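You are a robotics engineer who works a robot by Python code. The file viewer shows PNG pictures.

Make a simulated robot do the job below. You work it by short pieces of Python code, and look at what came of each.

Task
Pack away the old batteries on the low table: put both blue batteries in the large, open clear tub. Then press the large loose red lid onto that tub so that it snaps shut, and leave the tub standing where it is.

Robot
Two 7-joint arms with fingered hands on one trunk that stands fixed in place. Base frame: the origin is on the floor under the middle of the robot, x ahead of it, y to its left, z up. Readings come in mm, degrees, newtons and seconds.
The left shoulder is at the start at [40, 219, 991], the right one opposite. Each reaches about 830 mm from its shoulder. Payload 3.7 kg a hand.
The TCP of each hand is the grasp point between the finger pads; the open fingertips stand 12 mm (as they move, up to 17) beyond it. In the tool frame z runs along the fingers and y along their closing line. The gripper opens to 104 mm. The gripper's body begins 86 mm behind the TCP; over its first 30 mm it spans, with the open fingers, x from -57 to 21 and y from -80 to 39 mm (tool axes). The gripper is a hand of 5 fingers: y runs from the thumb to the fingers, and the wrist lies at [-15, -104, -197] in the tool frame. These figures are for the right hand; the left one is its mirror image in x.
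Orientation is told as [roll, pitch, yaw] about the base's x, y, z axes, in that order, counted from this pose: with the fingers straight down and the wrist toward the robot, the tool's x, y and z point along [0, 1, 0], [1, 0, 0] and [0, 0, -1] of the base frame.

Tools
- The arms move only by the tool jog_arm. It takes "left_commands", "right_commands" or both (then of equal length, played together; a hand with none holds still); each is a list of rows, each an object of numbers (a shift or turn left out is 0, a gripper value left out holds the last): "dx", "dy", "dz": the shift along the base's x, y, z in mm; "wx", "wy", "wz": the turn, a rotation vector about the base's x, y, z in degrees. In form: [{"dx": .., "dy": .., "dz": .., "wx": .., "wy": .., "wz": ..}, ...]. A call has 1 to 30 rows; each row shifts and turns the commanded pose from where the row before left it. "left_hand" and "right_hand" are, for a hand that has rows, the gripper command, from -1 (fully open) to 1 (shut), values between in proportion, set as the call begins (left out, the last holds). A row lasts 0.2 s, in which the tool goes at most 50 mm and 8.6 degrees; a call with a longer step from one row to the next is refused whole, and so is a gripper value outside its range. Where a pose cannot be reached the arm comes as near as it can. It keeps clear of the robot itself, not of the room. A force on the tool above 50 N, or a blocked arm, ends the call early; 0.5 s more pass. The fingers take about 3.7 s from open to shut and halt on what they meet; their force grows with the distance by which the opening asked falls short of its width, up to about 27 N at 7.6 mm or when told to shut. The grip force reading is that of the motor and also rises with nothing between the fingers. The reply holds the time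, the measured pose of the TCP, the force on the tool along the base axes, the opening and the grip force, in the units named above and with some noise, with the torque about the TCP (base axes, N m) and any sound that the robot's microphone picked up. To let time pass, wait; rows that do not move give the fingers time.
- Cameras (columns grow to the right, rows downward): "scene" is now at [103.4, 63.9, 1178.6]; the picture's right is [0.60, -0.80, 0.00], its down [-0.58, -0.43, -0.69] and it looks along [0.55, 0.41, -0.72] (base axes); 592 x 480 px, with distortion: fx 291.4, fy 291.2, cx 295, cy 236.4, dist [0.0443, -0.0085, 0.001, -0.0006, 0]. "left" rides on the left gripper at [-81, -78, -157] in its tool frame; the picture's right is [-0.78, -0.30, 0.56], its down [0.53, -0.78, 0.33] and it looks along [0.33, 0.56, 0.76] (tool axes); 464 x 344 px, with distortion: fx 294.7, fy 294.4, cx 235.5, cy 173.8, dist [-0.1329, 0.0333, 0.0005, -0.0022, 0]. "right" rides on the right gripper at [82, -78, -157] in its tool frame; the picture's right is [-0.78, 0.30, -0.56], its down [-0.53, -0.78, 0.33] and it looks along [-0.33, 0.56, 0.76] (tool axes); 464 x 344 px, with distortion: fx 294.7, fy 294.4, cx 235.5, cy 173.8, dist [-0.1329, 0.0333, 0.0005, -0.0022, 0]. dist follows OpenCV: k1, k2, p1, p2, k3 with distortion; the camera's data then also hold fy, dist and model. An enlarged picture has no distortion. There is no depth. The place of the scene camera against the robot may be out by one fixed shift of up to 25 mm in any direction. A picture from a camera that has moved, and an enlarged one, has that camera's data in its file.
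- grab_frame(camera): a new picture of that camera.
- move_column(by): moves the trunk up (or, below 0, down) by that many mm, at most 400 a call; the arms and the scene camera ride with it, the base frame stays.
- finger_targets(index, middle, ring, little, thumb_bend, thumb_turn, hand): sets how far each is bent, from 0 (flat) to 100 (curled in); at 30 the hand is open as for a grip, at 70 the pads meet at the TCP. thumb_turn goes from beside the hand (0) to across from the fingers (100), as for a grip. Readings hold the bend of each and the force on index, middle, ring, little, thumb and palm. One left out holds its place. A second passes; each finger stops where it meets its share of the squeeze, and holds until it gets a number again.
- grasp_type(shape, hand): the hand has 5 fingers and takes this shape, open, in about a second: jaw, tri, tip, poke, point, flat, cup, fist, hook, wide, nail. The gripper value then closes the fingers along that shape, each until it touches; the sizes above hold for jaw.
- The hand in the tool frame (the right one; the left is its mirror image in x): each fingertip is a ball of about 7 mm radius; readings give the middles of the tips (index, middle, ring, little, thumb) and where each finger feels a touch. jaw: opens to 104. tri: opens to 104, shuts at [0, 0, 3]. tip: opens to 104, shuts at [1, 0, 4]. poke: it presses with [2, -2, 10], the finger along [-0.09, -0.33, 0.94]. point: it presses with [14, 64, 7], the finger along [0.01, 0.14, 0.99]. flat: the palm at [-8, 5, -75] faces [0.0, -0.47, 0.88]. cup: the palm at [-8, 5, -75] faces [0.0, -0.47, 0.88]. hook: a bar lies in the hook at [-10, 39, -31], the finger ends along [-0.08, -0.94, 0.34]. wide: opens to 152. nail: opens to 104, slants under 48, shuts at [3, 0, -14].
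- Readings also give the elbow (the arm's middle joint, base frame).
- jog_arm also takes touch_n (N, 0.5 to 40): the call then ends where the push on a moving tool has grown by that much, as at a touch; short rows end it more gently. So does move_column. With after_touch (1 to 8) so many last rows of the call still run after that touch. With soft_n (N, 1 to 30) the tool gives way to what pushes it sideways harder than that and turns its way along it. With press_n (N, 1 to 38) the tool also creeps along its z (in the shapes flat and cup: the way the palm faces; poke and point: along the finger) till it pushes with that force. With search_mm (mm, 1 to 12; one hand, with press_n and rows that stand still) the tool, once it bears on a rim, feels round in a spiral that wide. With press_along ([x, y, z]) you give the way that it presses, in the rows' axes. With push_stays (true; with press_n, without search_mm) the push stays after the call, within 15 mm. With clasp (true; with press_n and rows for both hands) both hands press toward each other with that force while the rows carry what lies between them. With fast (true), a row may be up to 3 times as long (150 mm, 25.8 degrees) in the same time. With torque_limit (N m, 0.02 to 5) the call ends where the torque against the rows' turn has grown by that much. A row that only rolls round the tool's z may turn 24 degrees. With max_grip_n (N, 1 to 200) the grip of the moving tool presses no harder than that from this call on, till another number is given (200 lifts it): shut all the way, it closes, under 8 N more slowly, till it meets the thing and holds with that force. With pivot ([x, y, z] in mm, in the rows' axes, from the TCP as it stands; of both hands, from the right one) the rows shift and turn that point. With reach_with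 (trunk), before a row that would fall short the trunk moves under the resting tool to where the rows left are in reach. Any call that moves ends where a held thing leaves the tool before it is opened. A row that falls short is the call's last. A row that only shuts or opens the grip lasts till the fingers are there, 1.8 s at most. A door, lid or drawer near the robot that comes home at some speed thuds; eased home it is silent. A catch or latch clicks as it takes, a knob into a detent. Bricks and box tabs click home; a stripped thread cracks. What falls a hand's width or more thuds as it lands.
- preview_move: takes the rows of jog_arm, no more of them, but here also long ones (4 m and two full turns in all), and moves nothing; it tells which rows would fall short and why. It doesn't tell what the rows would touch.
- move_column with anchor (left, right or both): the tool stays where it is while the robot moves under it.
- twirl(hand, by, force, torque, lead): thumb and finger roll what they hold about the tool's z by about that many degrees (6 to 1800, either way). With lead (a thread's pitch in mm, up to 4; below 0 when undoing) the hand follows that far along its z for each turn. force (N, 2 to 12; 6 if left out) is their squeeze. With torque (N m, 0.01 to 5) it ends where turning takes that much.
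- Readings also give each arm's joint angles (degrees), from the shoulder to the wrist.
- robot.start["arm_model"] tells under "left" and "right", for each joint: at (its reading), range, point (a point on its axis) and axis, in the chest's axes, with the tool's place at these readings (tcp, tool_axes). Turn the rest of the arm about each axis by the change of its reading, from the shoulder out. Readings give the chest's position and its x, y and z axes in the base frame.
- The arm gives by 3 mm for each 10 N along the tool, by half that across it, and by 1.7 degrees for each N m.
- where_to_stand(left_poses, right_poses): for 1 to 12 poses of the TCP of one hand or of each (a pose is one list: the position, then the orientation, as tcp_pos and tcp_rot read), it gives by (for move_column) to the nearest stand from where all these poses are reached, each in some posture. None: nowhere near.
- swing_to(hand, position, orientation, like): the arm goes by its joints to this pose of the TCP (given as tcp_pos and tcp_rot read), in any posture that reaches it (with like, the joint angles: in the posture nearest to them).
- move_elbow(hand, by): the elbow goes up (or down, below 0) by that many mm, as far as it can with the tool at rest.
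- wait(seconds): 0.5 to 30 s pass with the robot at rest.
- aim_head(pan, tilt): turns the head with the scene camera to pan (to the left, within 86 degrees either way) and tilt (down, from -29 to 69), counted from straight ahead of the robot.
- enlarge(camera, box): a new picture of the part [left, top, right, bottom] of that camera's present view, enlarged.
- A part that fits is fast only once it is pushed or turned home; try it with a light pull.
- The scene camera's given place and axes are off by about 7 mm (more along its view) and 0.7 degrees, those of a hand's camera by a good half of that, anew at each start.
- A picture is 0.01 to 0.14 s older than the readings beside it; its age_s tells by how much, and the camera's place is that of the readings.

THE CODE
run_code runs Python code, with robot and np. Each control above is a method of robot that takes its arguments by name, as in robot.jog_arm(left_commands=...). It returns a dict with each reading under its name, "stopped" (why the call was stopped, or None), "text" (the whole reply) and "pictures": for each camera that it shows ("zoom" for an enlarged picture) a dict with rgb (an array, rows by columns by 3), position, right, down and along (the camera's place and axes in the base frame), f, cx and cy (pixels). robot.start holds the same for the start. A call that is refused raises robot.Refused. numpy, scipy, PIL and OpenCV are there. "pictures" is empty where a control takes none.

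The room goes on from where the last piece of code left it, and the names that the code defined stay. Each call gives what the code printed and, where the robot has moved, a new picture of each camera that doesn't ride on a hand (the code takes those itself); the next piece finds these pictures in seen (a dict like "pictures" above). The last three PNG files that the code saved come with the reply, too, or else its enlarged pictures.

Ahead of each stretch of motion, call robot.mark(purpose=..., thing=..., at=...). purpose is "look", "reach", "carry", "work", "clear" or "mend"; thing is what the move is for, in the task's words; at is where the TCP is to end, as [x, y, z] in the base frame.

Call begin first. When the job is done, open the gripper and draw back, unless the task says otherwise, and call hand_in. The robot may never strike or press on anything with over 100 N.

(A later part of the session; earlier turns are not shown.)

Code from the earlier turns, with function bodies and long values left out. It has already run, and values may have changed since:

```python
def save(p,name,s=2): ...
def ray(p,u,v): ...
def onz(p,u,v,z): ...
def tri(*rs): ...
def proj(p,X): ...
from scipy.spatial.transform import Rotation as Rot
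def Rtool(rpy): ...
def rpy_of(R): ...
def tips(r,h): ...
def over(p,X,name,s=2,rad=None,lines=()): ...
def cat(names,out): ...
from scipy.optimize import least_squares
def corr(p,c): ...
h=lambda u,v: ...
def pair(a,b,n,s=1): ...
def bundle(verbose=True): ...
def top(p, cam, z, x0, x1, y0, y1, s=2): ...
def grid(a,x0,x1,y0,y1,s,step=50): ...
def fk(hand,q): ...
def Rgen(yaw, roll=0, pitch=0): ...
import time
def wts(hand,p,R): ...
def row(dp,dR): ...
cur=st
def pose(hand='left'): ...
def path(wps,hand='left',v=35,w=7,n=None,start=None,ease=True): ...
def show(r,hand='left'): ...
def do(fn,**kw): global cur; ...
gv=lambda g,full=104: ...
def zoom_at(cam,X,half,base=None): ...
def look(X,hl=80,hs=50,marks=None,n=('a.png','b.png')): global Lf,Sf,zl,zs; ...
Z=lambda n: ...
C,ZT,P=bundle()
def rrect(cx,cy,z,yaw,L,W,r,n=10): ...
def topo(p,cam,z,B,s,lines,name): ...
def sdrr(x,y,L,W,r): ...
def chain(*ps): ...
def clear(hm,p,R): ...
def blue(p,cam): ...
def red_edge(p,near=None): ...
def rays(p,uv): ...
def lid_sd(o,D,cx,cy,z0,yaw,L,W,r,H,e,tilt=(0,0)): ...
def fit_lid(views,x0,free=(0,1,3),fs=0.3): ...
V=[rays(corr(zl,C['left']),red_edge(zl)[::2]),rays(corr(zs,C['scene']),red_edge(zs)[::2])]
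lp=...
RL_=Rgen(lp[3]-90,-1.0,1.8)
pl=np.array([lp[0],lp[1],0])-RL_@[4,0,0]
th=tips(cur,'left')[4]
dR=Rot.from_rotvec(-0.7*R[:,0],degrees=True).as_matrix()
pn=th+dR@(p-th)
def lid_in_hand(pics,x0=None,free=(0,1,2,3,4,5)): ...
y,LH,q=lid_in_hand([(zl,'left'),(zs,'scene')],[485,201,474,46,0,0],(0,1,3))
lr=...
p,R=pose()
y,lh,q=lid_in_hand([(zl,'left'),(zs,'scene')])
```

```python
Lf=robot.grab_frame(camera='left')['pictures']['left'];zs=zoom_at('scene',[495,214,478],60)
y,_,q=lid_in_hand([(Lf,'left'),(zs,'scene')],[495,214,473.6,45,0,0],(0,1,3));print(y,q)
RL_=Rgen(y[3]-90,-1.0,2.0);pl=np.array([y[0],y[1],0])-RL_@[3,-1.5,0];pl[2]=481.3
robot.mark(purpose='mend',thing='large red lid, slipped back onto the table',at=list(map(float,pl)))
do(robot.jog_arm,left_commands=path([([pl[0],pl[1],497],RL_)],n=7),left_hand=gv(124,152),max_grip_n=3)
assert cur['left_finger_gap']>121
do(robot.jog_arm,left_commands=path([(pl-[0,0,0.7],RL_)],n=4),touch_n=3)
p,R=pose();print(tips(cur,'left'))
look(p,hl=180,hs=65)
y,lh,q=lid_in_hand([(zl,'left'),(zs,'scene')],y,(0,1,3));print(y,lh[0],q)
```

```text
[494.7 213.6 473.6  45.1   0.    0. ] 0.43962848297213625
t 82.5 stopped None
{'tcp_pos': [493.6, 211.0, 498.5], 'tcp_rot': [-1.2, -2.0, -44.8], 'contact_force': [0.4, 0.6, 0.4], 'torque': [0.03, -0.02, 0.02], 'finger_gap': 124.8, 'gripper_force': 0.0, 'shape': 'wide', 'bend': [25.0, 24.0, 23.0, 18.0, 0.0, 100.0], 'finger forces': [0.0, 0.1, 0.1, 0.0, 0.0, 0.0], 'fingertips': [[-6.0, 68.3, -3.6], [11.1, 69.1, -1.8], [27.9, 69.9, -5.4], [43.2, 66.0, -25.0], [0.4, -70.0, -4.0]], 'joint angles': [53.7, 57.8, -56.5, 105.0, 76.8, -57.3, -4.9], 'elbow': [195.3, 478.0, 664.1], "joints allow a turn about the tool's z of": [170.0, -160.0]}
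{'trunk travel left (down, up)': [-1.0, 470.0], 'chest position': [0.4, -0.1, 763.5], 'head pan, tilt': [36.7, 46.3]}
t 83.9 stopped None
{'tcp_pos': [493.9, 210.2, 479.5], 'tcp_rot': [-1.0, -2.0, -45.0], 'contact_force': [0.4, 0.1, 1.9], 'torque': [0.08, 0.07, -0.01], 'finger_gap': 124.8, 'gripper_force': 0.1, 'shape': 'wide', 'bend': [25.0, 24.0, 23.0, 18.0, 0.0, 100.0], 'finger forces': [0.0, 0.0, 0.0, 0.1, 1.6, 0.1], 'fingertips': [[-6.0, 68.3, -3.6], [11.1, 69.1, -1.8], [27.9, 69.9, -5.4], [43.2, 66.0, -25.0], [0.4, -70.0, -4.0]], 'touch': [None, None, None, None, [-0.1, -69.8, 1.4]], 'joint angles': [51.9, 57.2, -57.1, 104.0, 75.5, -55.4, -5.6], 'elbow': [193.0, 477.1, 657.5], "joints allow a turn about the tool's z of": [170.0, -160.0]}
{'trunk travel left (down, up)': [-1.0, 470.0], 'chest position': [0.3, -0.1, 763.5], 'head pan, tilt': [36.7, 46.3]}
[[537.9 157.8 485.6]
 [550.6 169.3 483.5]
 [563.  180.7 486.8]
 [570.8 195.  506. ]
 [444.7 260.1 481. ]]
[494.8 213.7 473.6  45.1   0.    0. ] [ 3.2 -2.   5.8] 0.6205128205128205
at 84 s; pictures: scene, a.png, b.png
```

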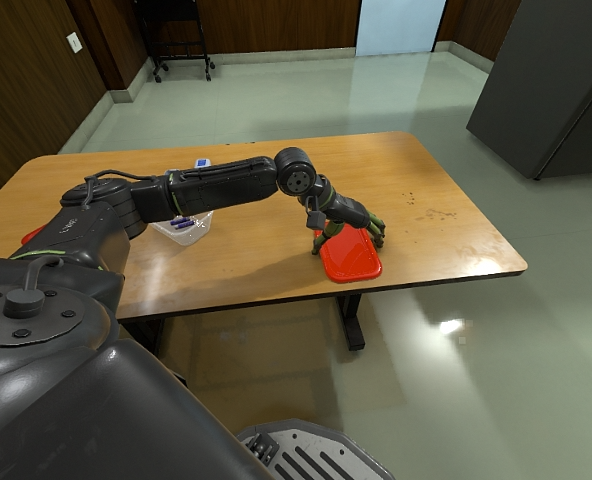

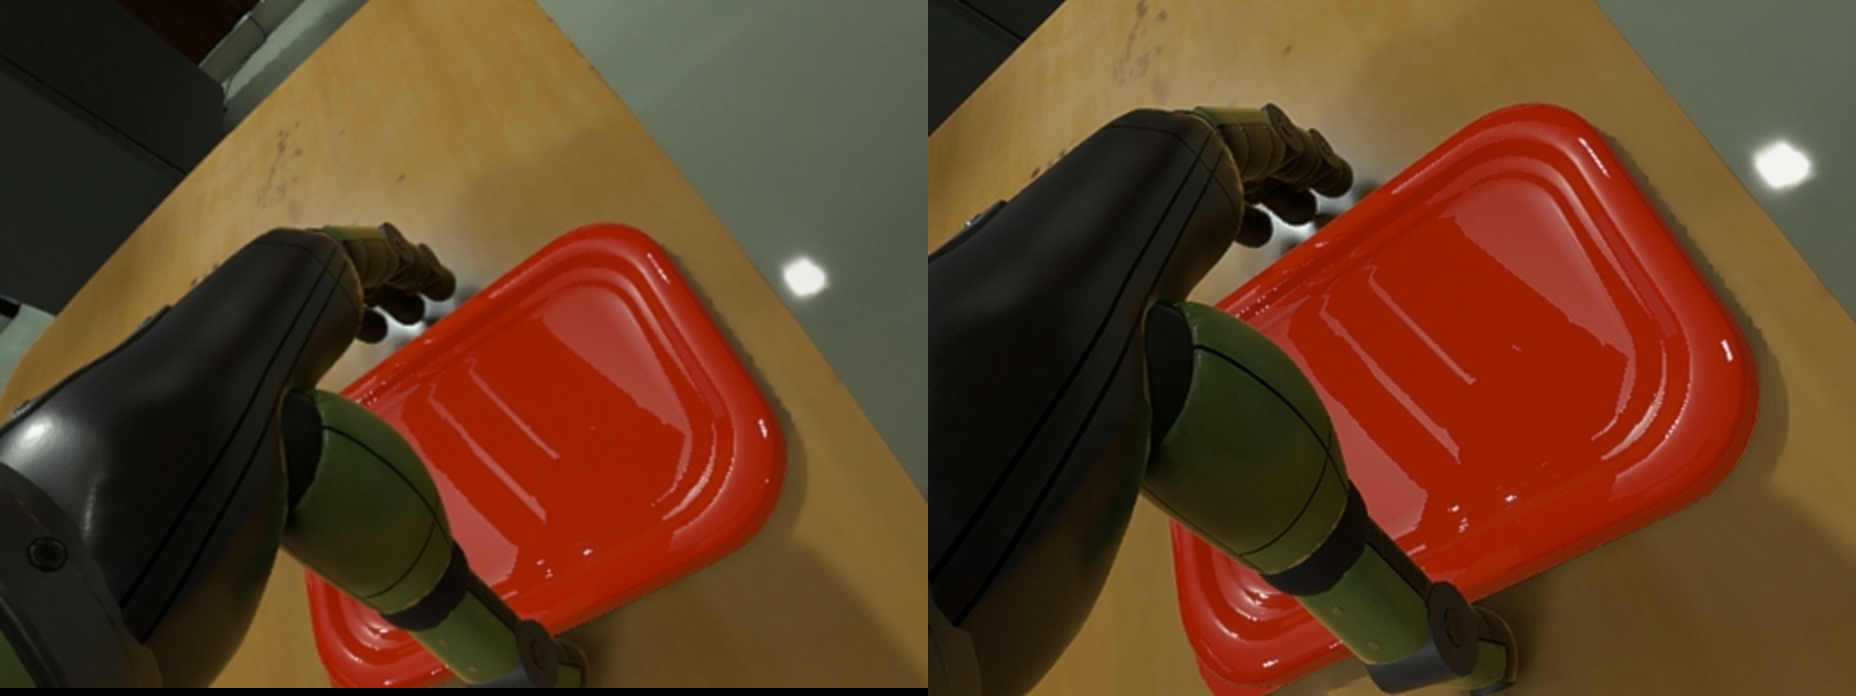

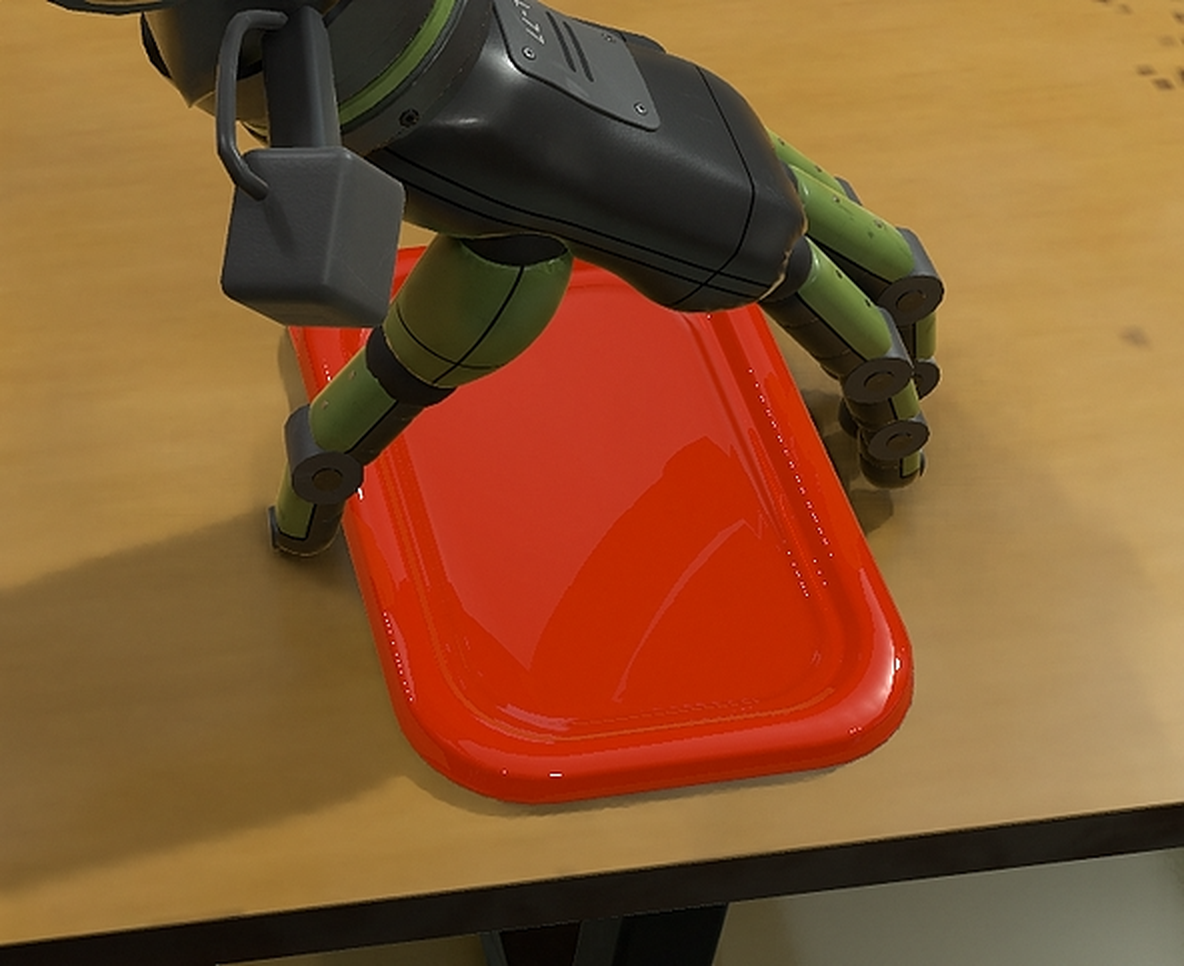

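```python
do(robot.jog_arm,left_commands=[{'dz':1.0}]+Z(8),left_hand=1,max_grip_n=3)
p,R=pose();print(tips(cur,'left'));print([None if t is None else p+R@t for t in cur.get('left_touch',[])])
look(p,hl=180,hs=65)
y,lh,q=lid_in_hand([(zl,'left'),(zs,'scene')],y,(0,1,3));print(y,lh[0],q)
def tipsview(n='c.png'):
    t=tips(cur,'left')
    a=zoom_at('left',t[1],45);b=zoom_at('scene',t[0]+[0,0,8],25);c=zoom_at('scene',t[4]+[0,0,8],25)
    save(a,'t1.png',2);save(b,'t2.png',1);save(c,'t3.png',1);cat(['t1.png','t2.png','t3.png'],n)
tipsview()
```

```text
t 85.8 stopped None
{'tcp_pos': [494.6, 210.3, 482.7], 'tcp_rot': [-0.7, -2.2, -45.0], 'contact_force': [-0.9, 1.1, 4.7], 'mean force': [-0.63, 0.29, 4.15], 'torque': [-0.03, -0.06, 0.03], 'finger_gap': 110.7, 'gripper_force': 2.7, 'shape': 'wide', 'bend': [28.0, 28.0, 28.0, 34.0, 38.0, 97.0], 'finger forces': [0.9, 4.4, 0.5, 0.0, 5.6, 0.0], 'fingertips': [[-6.1, 62.9, 0.3], [11.0, 63.5, 2.5], [27.0, 61.9, -0.1], [42.8, 54.6, -17.4], [-1.0, -64.9, -1.4]], 'touch': [[-6.3, 57.8, 3.3], [11.5, 62.5, 5.7], [27.5, 56.7, 1.5], None, [-0.8, -60.4, 1.1]], 'joint angles': [52.2, 57.3, -57.0, 104.4, 75.3, -55.6, -5.3], 'elbow': [193.2, 479.3, 659.2], "joints allow a turn about the tool's z of": [170.0, -160.0]}
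{'trunk travel left (down, up)': [-1.0, 470.0], 'chest position': [-0.1, -0.1, 763.5], 'head pan, tilt': [36.7, 46.3]}
[[534.7 161.5 484.9]
 [547.3 173.1 482.5]
 [557.4 185.6 484.8]
 [563.1 202.6 501.7]
 [448.  255.5 481.6]]
[array([531. , 164.9, 481.7]), array([547. , 174.1, 479.3]), array([554.1, 189.6, 483. ]), None, array([451.4, 252.4, 479.3])]
[495.6 213.1 473.6  45.8   0.    0. ] [ 2.8 -1.7  9. ] 0.4633821571238349
at 86 s; pictures: scene, a.png, b.png
```

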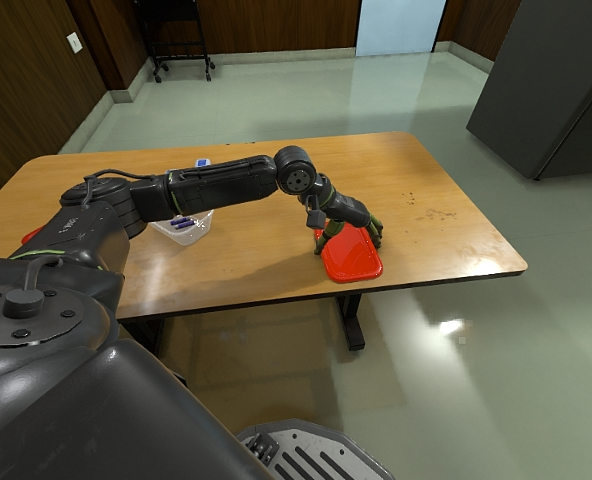

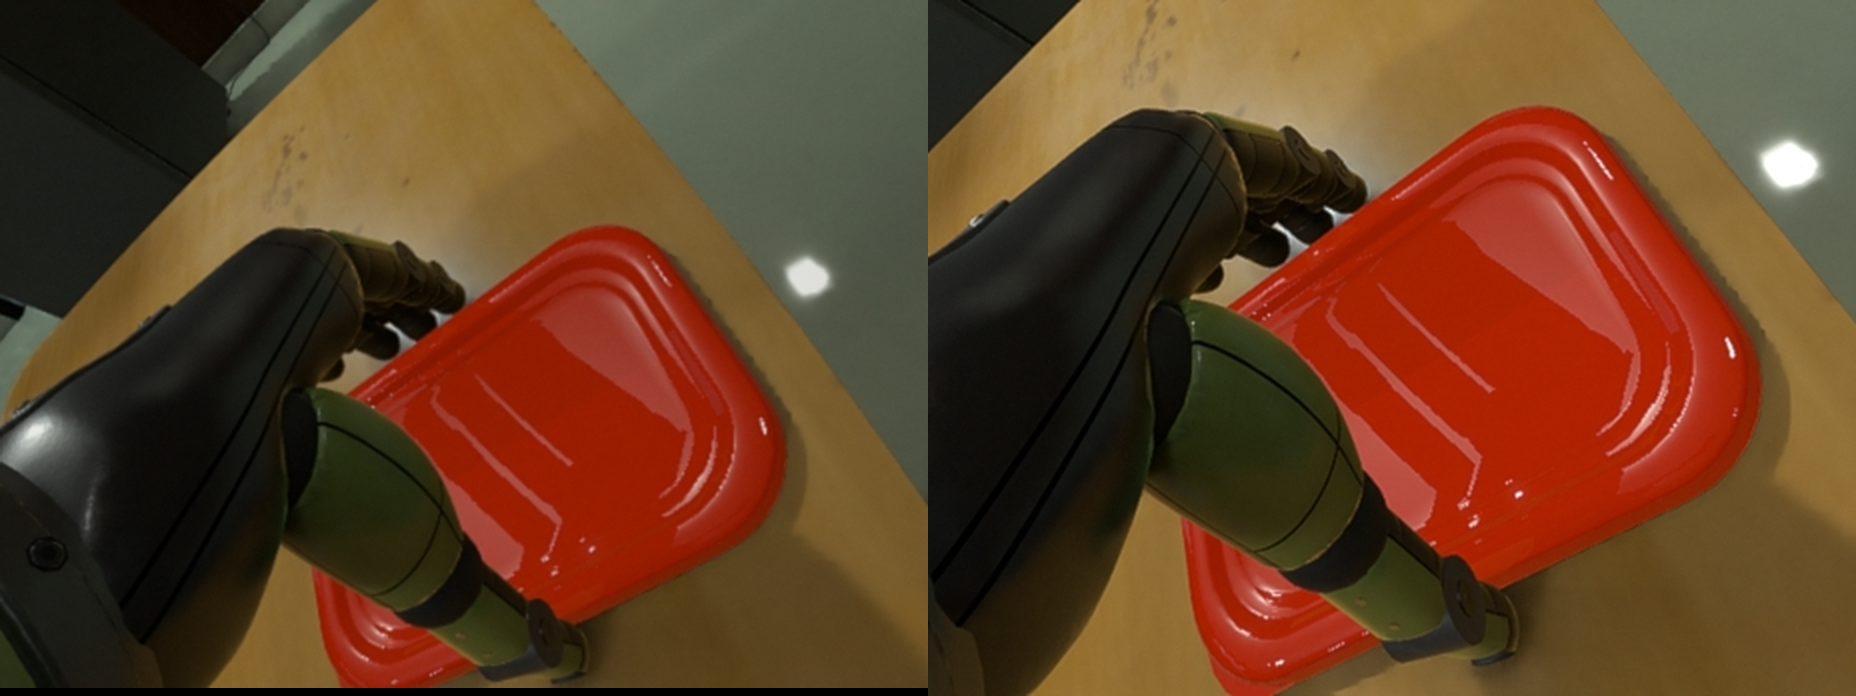

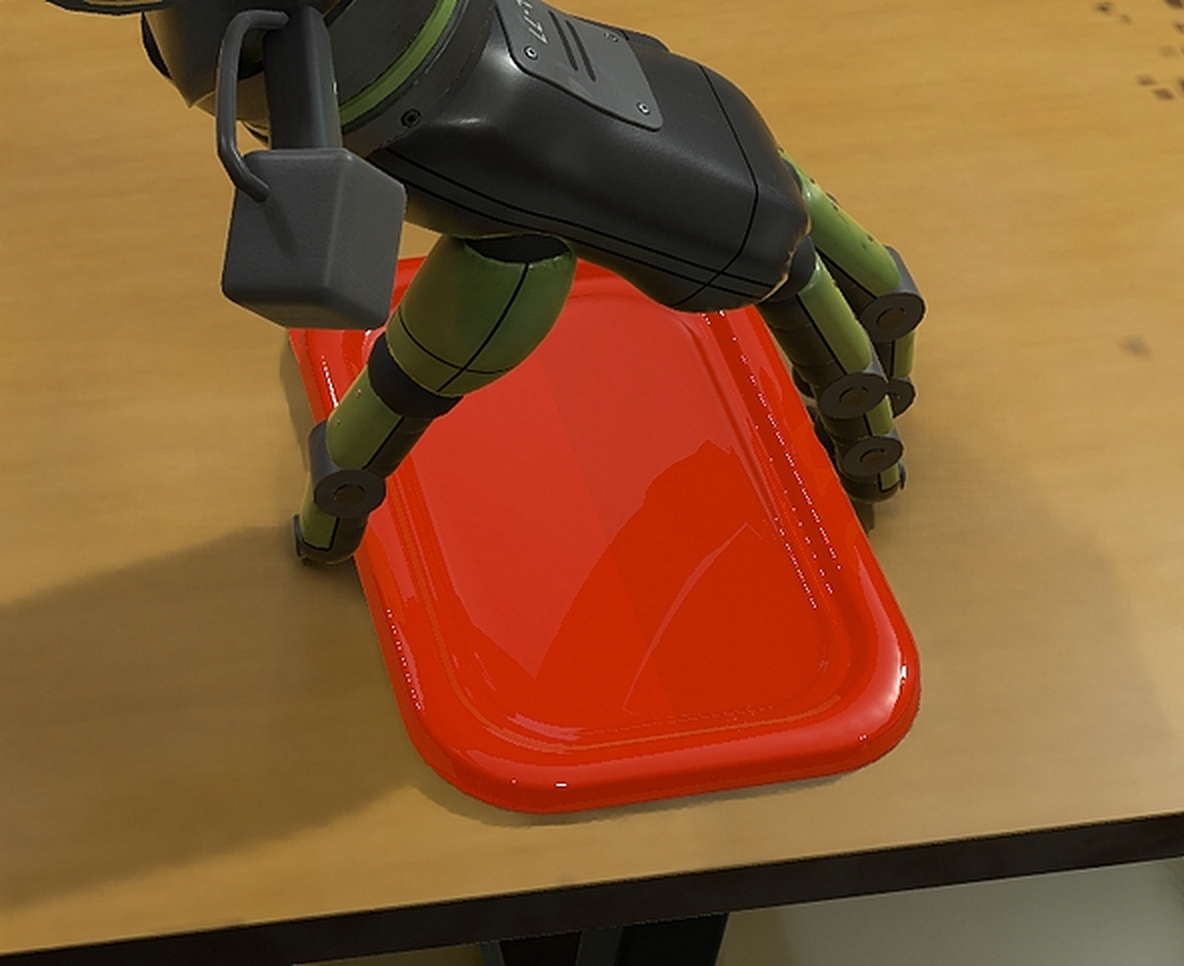

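View /workdir/runs/start0/c.png

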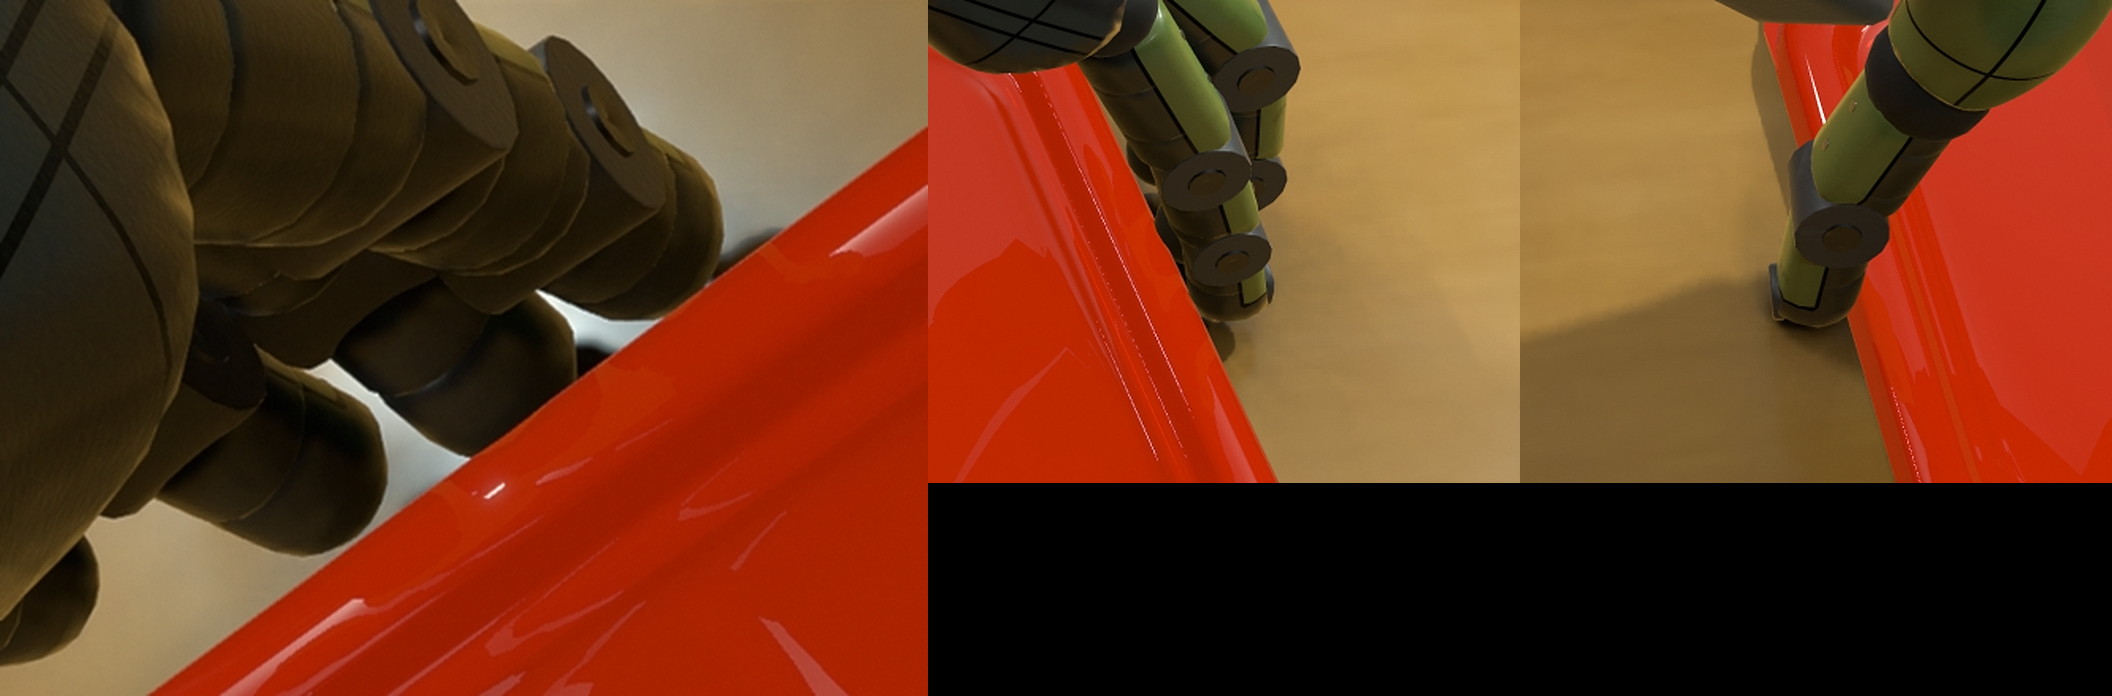

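```python
p,R=pose();th=tips(cur,'left')[4]
dR=Rot.from_rotvec(1.9*R[:,0],degrees=True).as_matrix()
pn=th+dR@(p-th);print(pn-p,rpy_of(dR@R))
do(robot.jog_arm,left_commands=path([(pn,dR@R)],n=3)+Z(2))
p,R=pose();print(tips(cur,'left'));print([None if t is None else p+R@t for t in cur.get('left_touch',[])])
look(p,hl=180,hs=65)
y,LH,q=lid_in_hand([(zl,'left'),(zs,'scene')],y,(0,1,3));print(y,LH[0],q)
def tipsview(n='c.png'):
    t=tips(cur,'left')
    a=zoom_at('left',t[1],45);b=zoom_at('scene',t[0]+[0,0,8],25);c=zoom_at('scene',t[4]+[0,0,8],25)
    save(a,'t1.png',1);save(b,'t2.png',1);save(c,'t3.png',1);cat(['t1.png','t2.png','t3.png'],n)
tipsview()
```

```text
[-0.  -0.  -2.2] [ -0.7  -0.3 -45. ]
t 86.9 stopped None
{'tcp_pos': [494.7, 209.5, 482.7], 'tcp_rot': [-0.7, -1.2, -44.9], 'contact_force': [-1.2, 0.6, 7.0], 'mean force': [-1.36, 0.66, 6.53], 'torque': [-0.25, -0.38, 0.05], 'finger_gap': 111.0, 'gripper_force': 3.1, 'shape': 'wide', 'bend': [28.0, 28.0, 28.0, 34.0, 38.0, 97.0], 'finger forces': [1.1, 8.4, 1.0, 0.1, 4.3, 0.0], 'fingertips': [[-5.7, 63.5, -1.0], [11.0, 63.5, 2.5], [28.3, 62.2, -0.9], [42.8, 54.6, -17.4], [-0.8, -63.8, -0.5]], 'touch': [[-5.9, 58.2, 2.5], [11.8, 64.1, 8.0], [28.4, 57.5, 2.5], None, [-1.3, -58.0, -0.7]], 'joint angles': [52.9, 56.7, -57.3, 104.0, 75.1, -56.9, -4.9], 'elbow': [196.5, 475.6, 657.9], "joints allow a turn about the tool's z of": [160.0, -160.0]}
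{'trunk travel left (down, up)': [-1.0, 470.0], 'chest position': [-0.7, -0.3, 763.0], 'head pan, tilt': [36.7, 46.3]}
[[535.6 160.7 485.1]
 [547.5 172.4 481.4]
 [558.7 185.7 484.6]
 [563.5 201.7 500.7]
 [448.9 254.  481.9]]
[array([531.8, 164.2, 481.5]), array([548.5, 172.4, 475.9]), array([555.5, 189. , 481.1]), None, array([452.7, 249.5, 482.2])]
[496.7 212.6 473.6  45.8   0.    0. ] [ 3.8 -1.   9. ] 0.4692513368983957
at 87 s; pictures: scene, a.png, b.png, c.png
```

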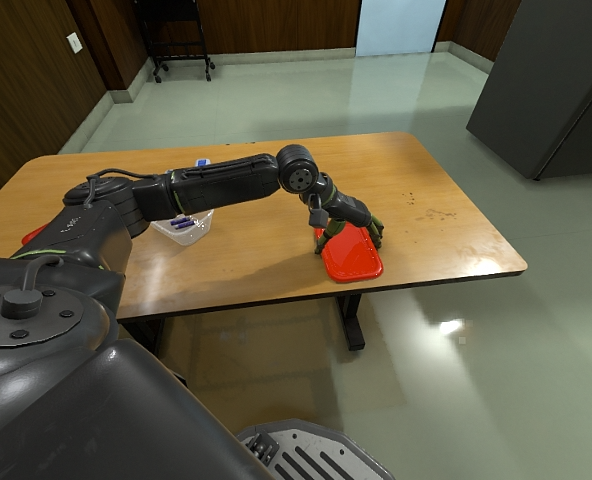

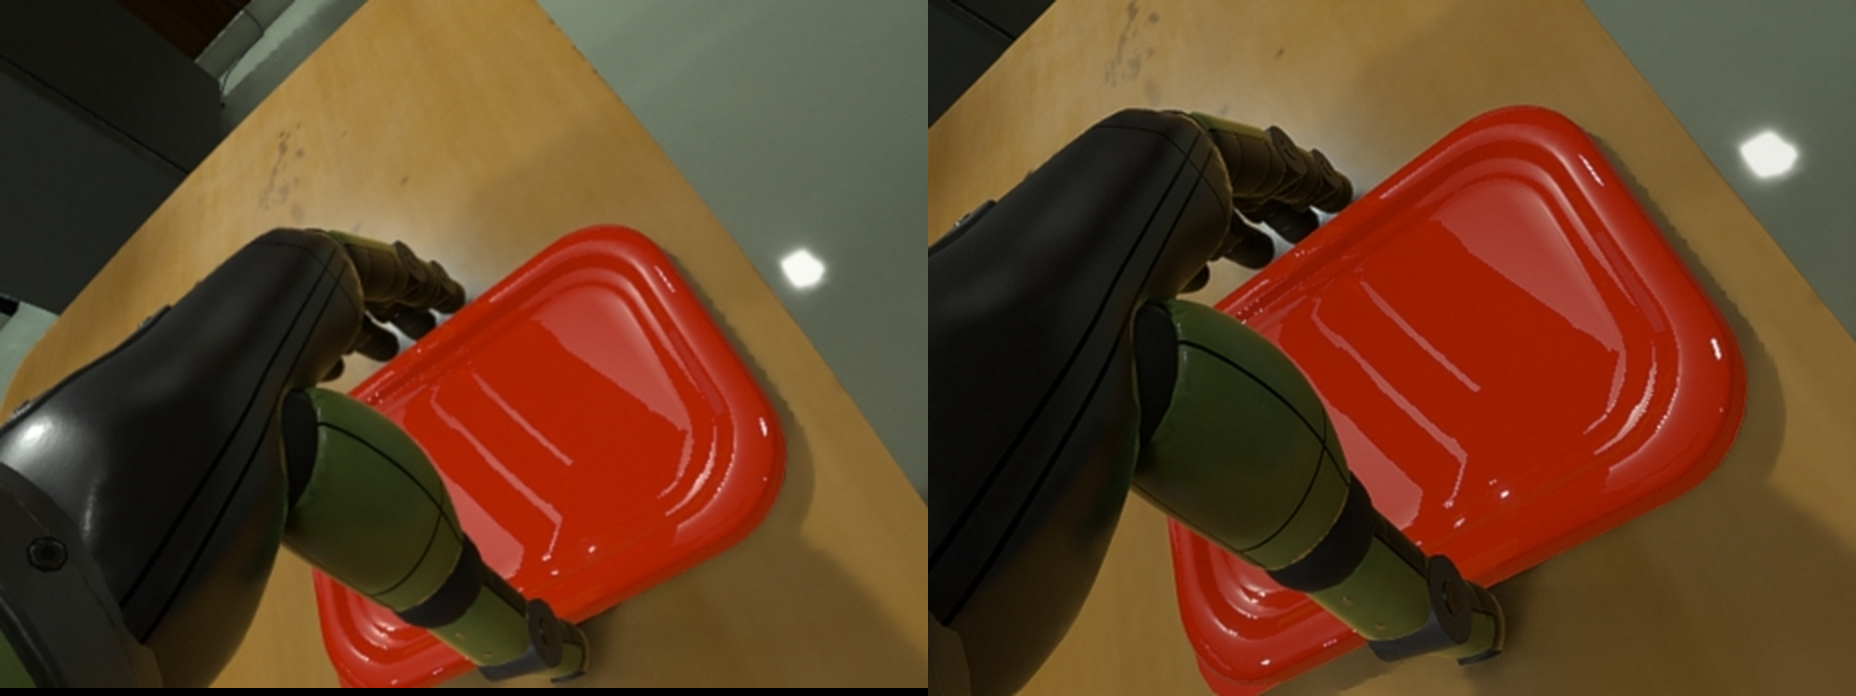

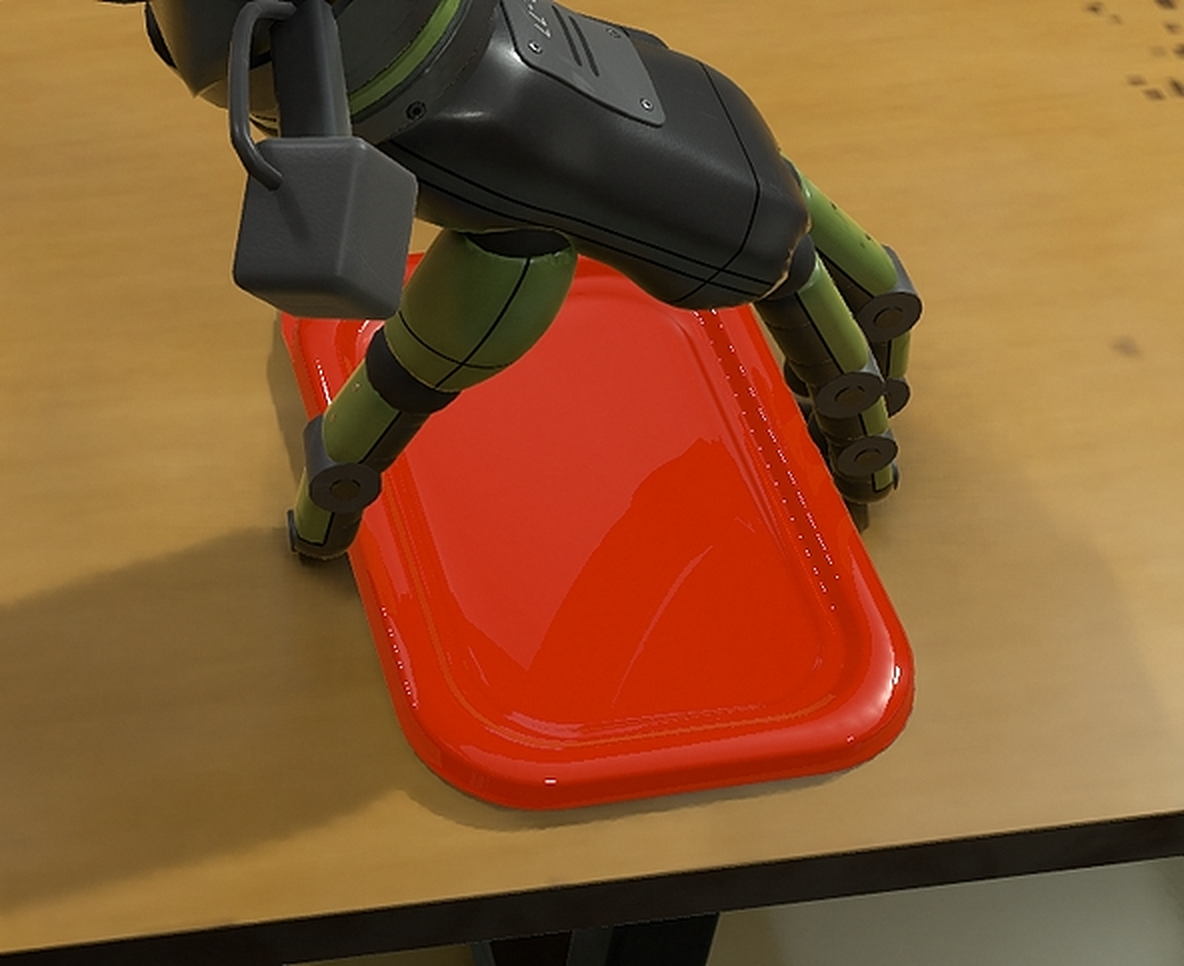

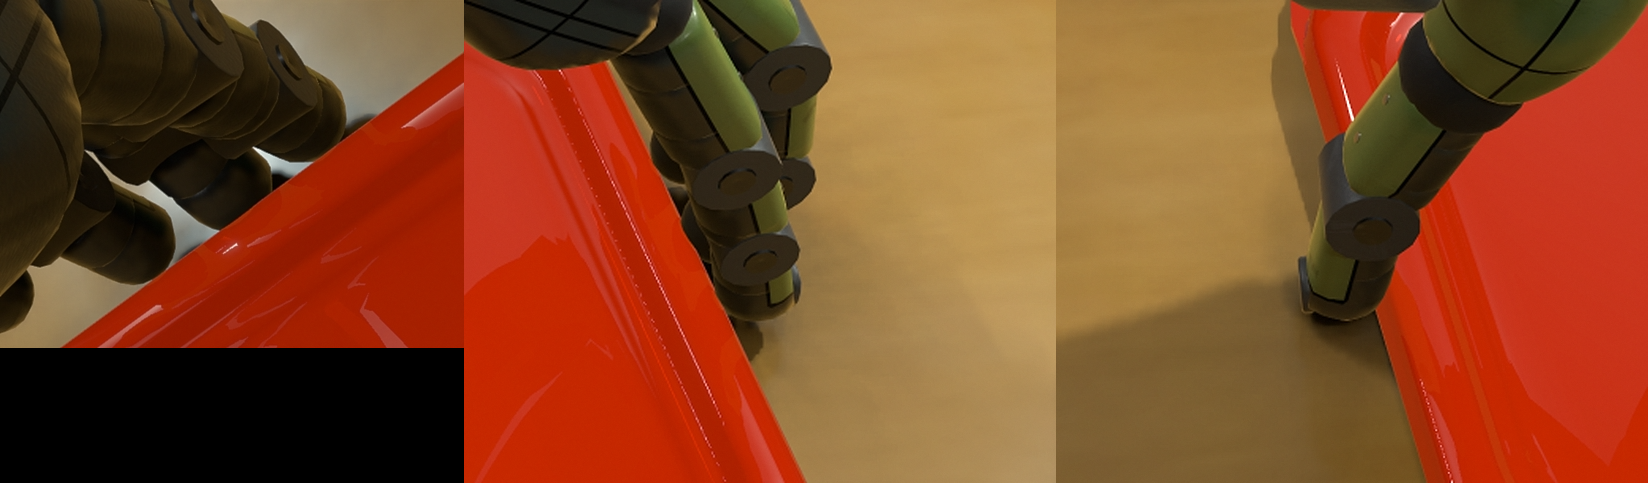

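```python
robot.mark(purpose='carry',thing='large red lid onto the large clear tub',at=[330,556,541])
box=[170,120,290,210]
def snap(): return robot.enlarge(camera='left',box=box)['pictures']['zoom']
def edge_v(z):
    a=z['rgb'].astype(float);sc=(a[...,0]-a[...,1])/(a[...,0]+a[...,1]+10)
    return [round(float(np.mean([np.argmax(sc[:,u]>0.38) for u in range(u0-8,u0+8)])),1) for u0 in (60,230,440)]
s0=snap()
do(robot.jog_arm,left_commands=[{'dz':1.},{'dz':1.},{'dz':1.},{'dz':1.5},{'dz':2.},{'dz':2.}])
ss=[];t0=time.time()
for i in range(3):
    ss.append(snap());print(time.time()-t0,edge_v(ss[-1]))
print('before',edge_v(s0))
for i,s_ in enumerate([s0]+ss): save(s_,'t%d.png'%i,1)
cat(['t%d.png'%i for i in range(4)],'a.png')
print(tips(cur,'left'))
save(zoom_at('scene',pose()[0],65),'b.png')
```

```text
t 88.7 stopped None
{'tcp_pos': [494.6, 210.1, 486.0], 'tcp_rot': [-0.9, 0.0, -45.0], 'contact_force': [0.5, 0.3, -0.6], 'torque': [0.01, -0.03, 0.0], 'finger_gap': 110.9, 'gripper_force': 3.3, 'shape': 'wide', 'bend': [28.0, 28.0, 29.0, 34.0, 38.0, 97.0], 'finger forces': [0.6, 2.5, 1.0, 0.0, 4.3, 0.1], 'fingertips': [[-6.5, 63.5, -0.3], [11.0, 63.5, 2.5], [26.9, 60.9, -2.2], [42.8, 54.6, -17.4], [-0.8, -63.8, -0.5]], 'touch': [[-6.2, 57.8, 3.2], [10.9, 58.2, 3.7], [27.0, 56.4, 4.1], None, [-1.0, -57.8, -0.6]], 'joint angles': [53.8, 56.4, -57.3, 103.8, 75.4, -58.7, -4.6], 'elbow': [199.6, 475.3, 660.9], "joints allow a turn about the tool's z of": [160.0, -160.0]}
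{'trunk travel left (down, up)': [-1.0, 470.0], 'chest position': [0.5, -0.1, 763.1], 'head pan, tilt': [36.7, 46.3]}
1.132554531097412 [269.9, 145.1, 0.0]
1.5175635814666748 [269.9, 145.1, 0.0]
1.8873002529144287 [269.9, 145.1, 0.0]
before [263.6, 137.8, 0.0]
[[534.9 160.6 486.4]
 [547.3 172.9 483.3]
 [556.7 186.1 487.8]
 [563.7 201.9 502.7]
 [448.9 254.7 486.5]]
at 89 s; pictures: scene, a.png, b.png
```

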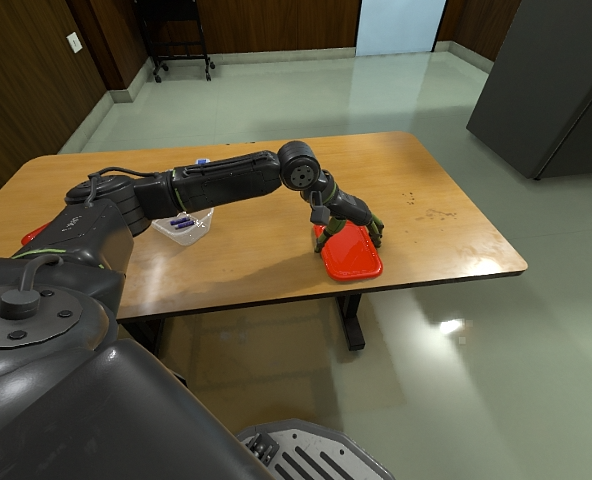

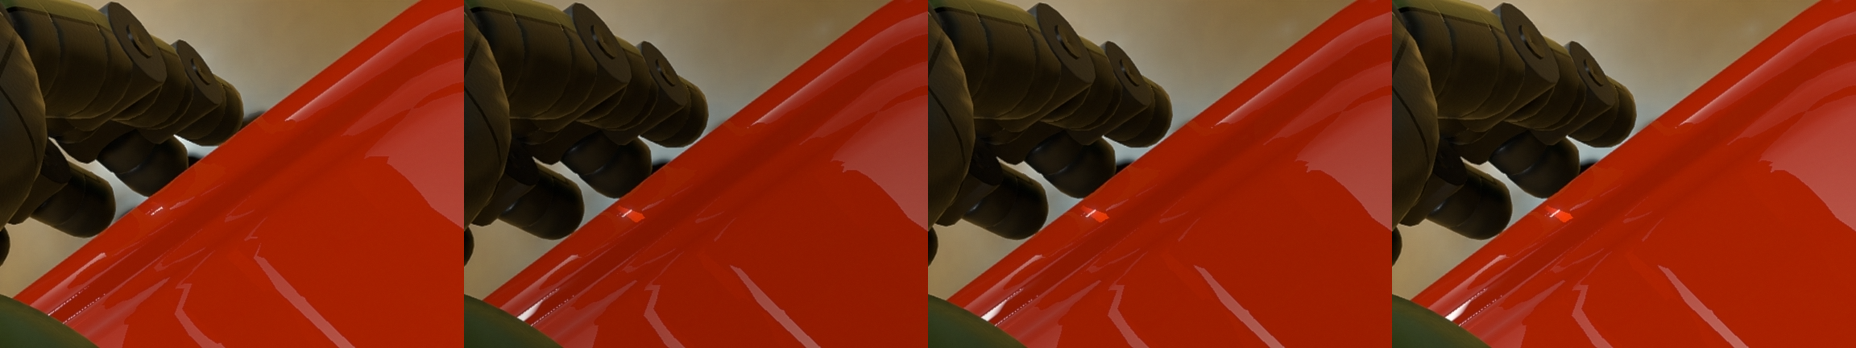

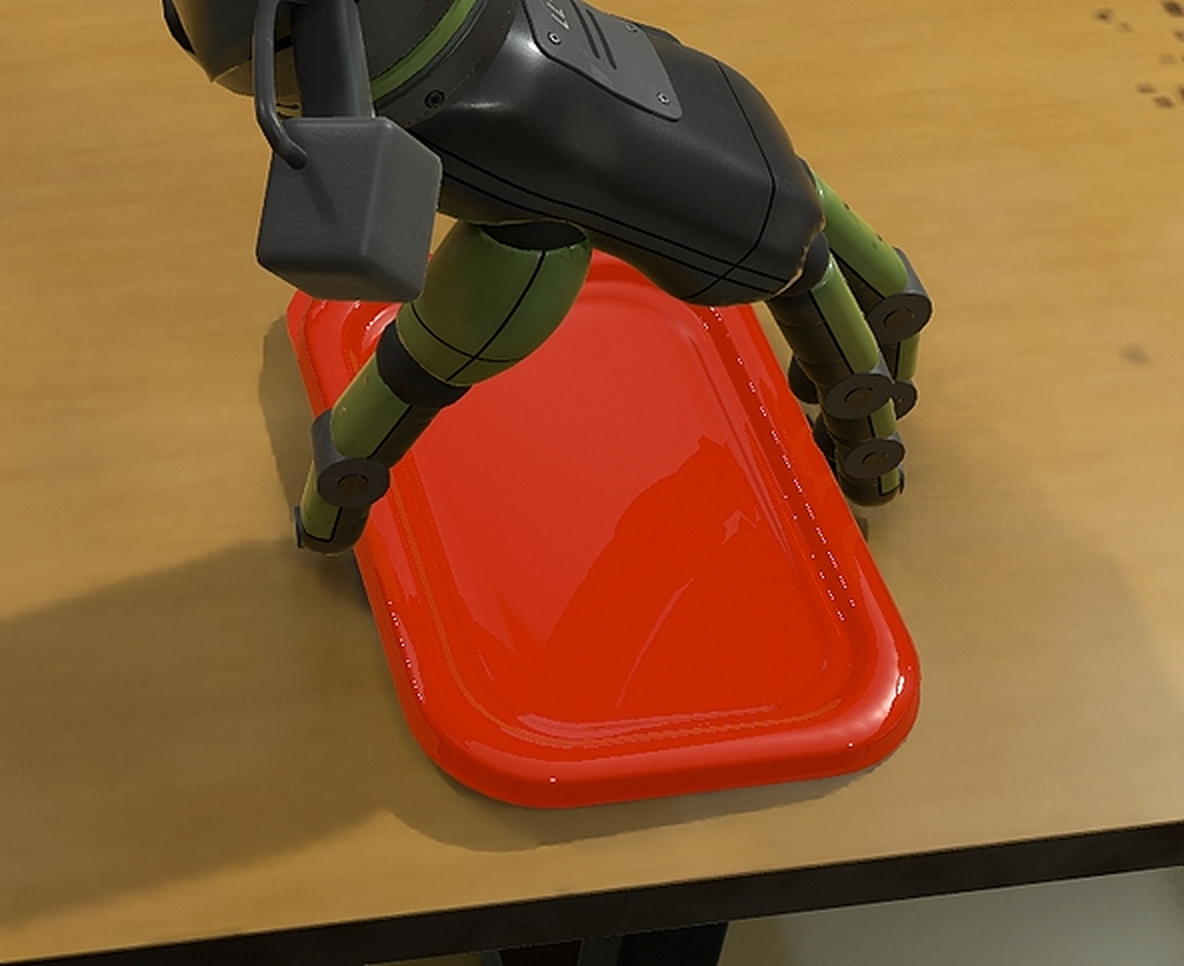

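```python
box2=[270,270,370,343]
def snap2(): return robot.enlarge(camera='left',box=box2)['pictures']['zoom']
def edge2(z):
    a=z['rgb'].astype(float);sc=(a[...,0]-a[...,1])/(a[...,0]+a[...,1]+10)
    return [round(float(np.mean([sc.shape[0]-np.argmax(sc[::-1,u]>0.38) for u in range(u0-10,u0+10)])),1) for u0 in (130,280,440)]
a0=snap2()
do(robot.wait,seconds=3)
a1_=snap2();s1=snap();print(edge2(a0),edge2(a1_),edge_v(s1))
save(a0,'t0.png',1);save(a1_,'t1.png',1);save(s1,'t2.png',1);cat(['t0.png','t1.png','t2.png'],'a.png')
```

```text
t 91.7 stopped None
{'tcp_pos': [494.5, 210.1, 485.8], 'tcp_rot': [-0.9, 0.0, -45.0], 'contact_force': [-0.3, 0.4, 0.0], 'mean force': [-0.06, 0.06, -0.04], 'torque': [0.01, -0.01, 0.0], 'finger_gap': 110.9, 'gripper_force': 3.0, 'shape': 'wide', 'bend': [28.0, 28.0, 29.0, 34.0, 38.0, 97.0], 'finger forces': [0.5, 2.4, 0.7, 0.0, 4.3, 0.1], 'fingertips': [[-5.9, 62.8, 1.4], [11.0, 63.5, 2.5], [26.9, 60.9, -2.2], [42.8, 54.6, -17.4], [-0.8, -63.8, -0.5]], 'touch': [[-6.1, 57.6, 4.4], [11.1, 57.6, 4.3], [27.1, 57.6, 3.6], None, [-1.1, -57.3, -1.2]], 'joint angles': [53.7, 56.4, -57.3, 103.8, 75.4, -58.7, -4.6], 'elbow': [199.6, 475.3, 660.9]}
{'trunk travel left (down, up)': [-1.0, 470.0], 'chest position': [0.5, -0.1, 763.1], 'head pan, tilt': [36.7, 46.3]}
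[163.3, 91.5, 12.4] [162.8, 91.8, 12.8] [269.8, 146.1, 0.0]
at 92 s; pictures: scene, a.png
```

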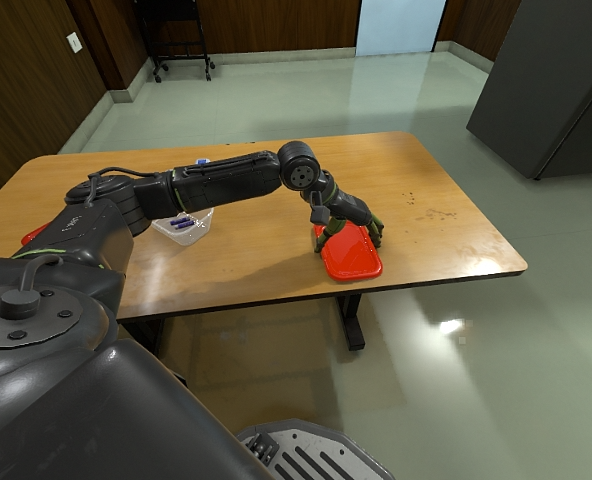

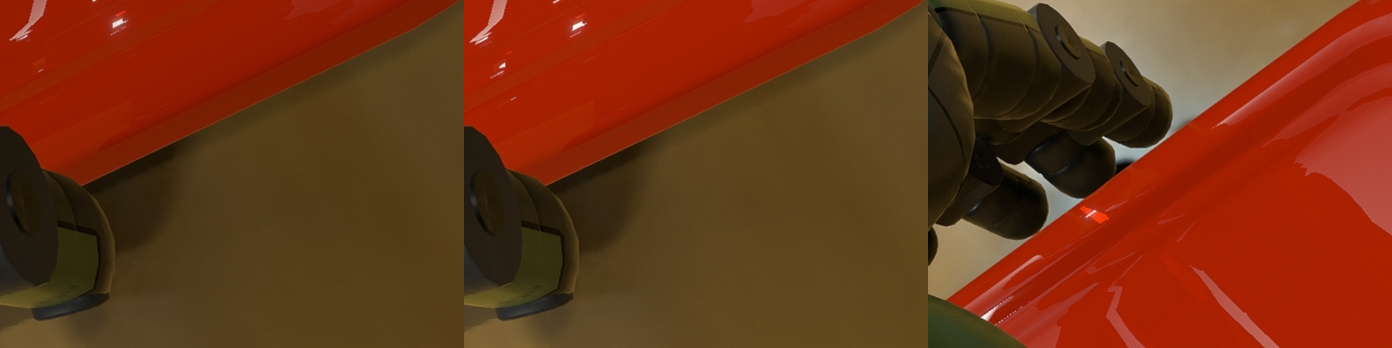

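```python
do(robot.finger_targets,ring=23,hand='left')
s2=snap();print(edge_v(s2))
p,R=pose();print(tips(cur,'left'));print([None if t is None else p+R@t for t in cur.get('left_touch',[])])
look(p,hl=180,hs=65);tipsview()
y,lh,q=lid_in_hand([(zl,'left'),(zs,'scene')]);print(y,lh[0],q)
```

```text
t 92.7 stopped None
{'tcp_pos': [494.5, 210.2, 485.8], 'tcp_rot': [-0.9, 0.0, -45.0], 'contact_force': [-0.1, 0.1, -0.3], 'mean force': [-0.24, -0.11, -0.19], 'torque': [-0.04, 0.01, -0.02], 'finger_gap': 112.5, 'gripper_force': 2.8, 'shape': 'fingers', 'bend': [28.0, 27.0, 25.0, 34.0, 38.0, 97.0], 'finger forces': [0.8, 1.8, 0.0, 0.0, 2.7, 0.1], 'fingertips': [[-7.1, 63.4, -0.3], [11.4, 64.3, 3.1], [27.6, 67.5, -2.2], [42.8, 54.6, -17.4], [-0.8, -63.8, -0.5]], 'touch': [[-7.1, 58.3, 3.5], [10.8, 57.2, 4.0], None, None, [-1.3, -58.1, -0.9]], 'joint angles': [53.7, 56.4, -57.3, 103.8, 75.4, -58.7, -4.6], 'elbow': [199.6, 475.3, 660.9]}
{'trunk travel left (down, up)': [-1.0, 470.0], 'chest position': [0.5, -0.1, 763.1], 'head pan, tilt': [36.7, 46.3]}
[265.8, 144.0, 0.0]
[[534.3 160.4 486.2]
 [548.  172.8 482.5]
 [561.8 182.  487.6]
 [563.6 202.  502.5]
 [448.8 254.8 486.3]]
[array([530.7, 163.9, 482.4]), array([542.5, 177.3, 481.6]), None, None, array([452.5, 250.4, 486.7])]
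[496.4 213.4 476.   45.9   2.3  -0.5] [ 3.8 -0.9  9.7] 0.6542699724517906
at 93 s; pictures: scene, a.png, b.png, c.png
```

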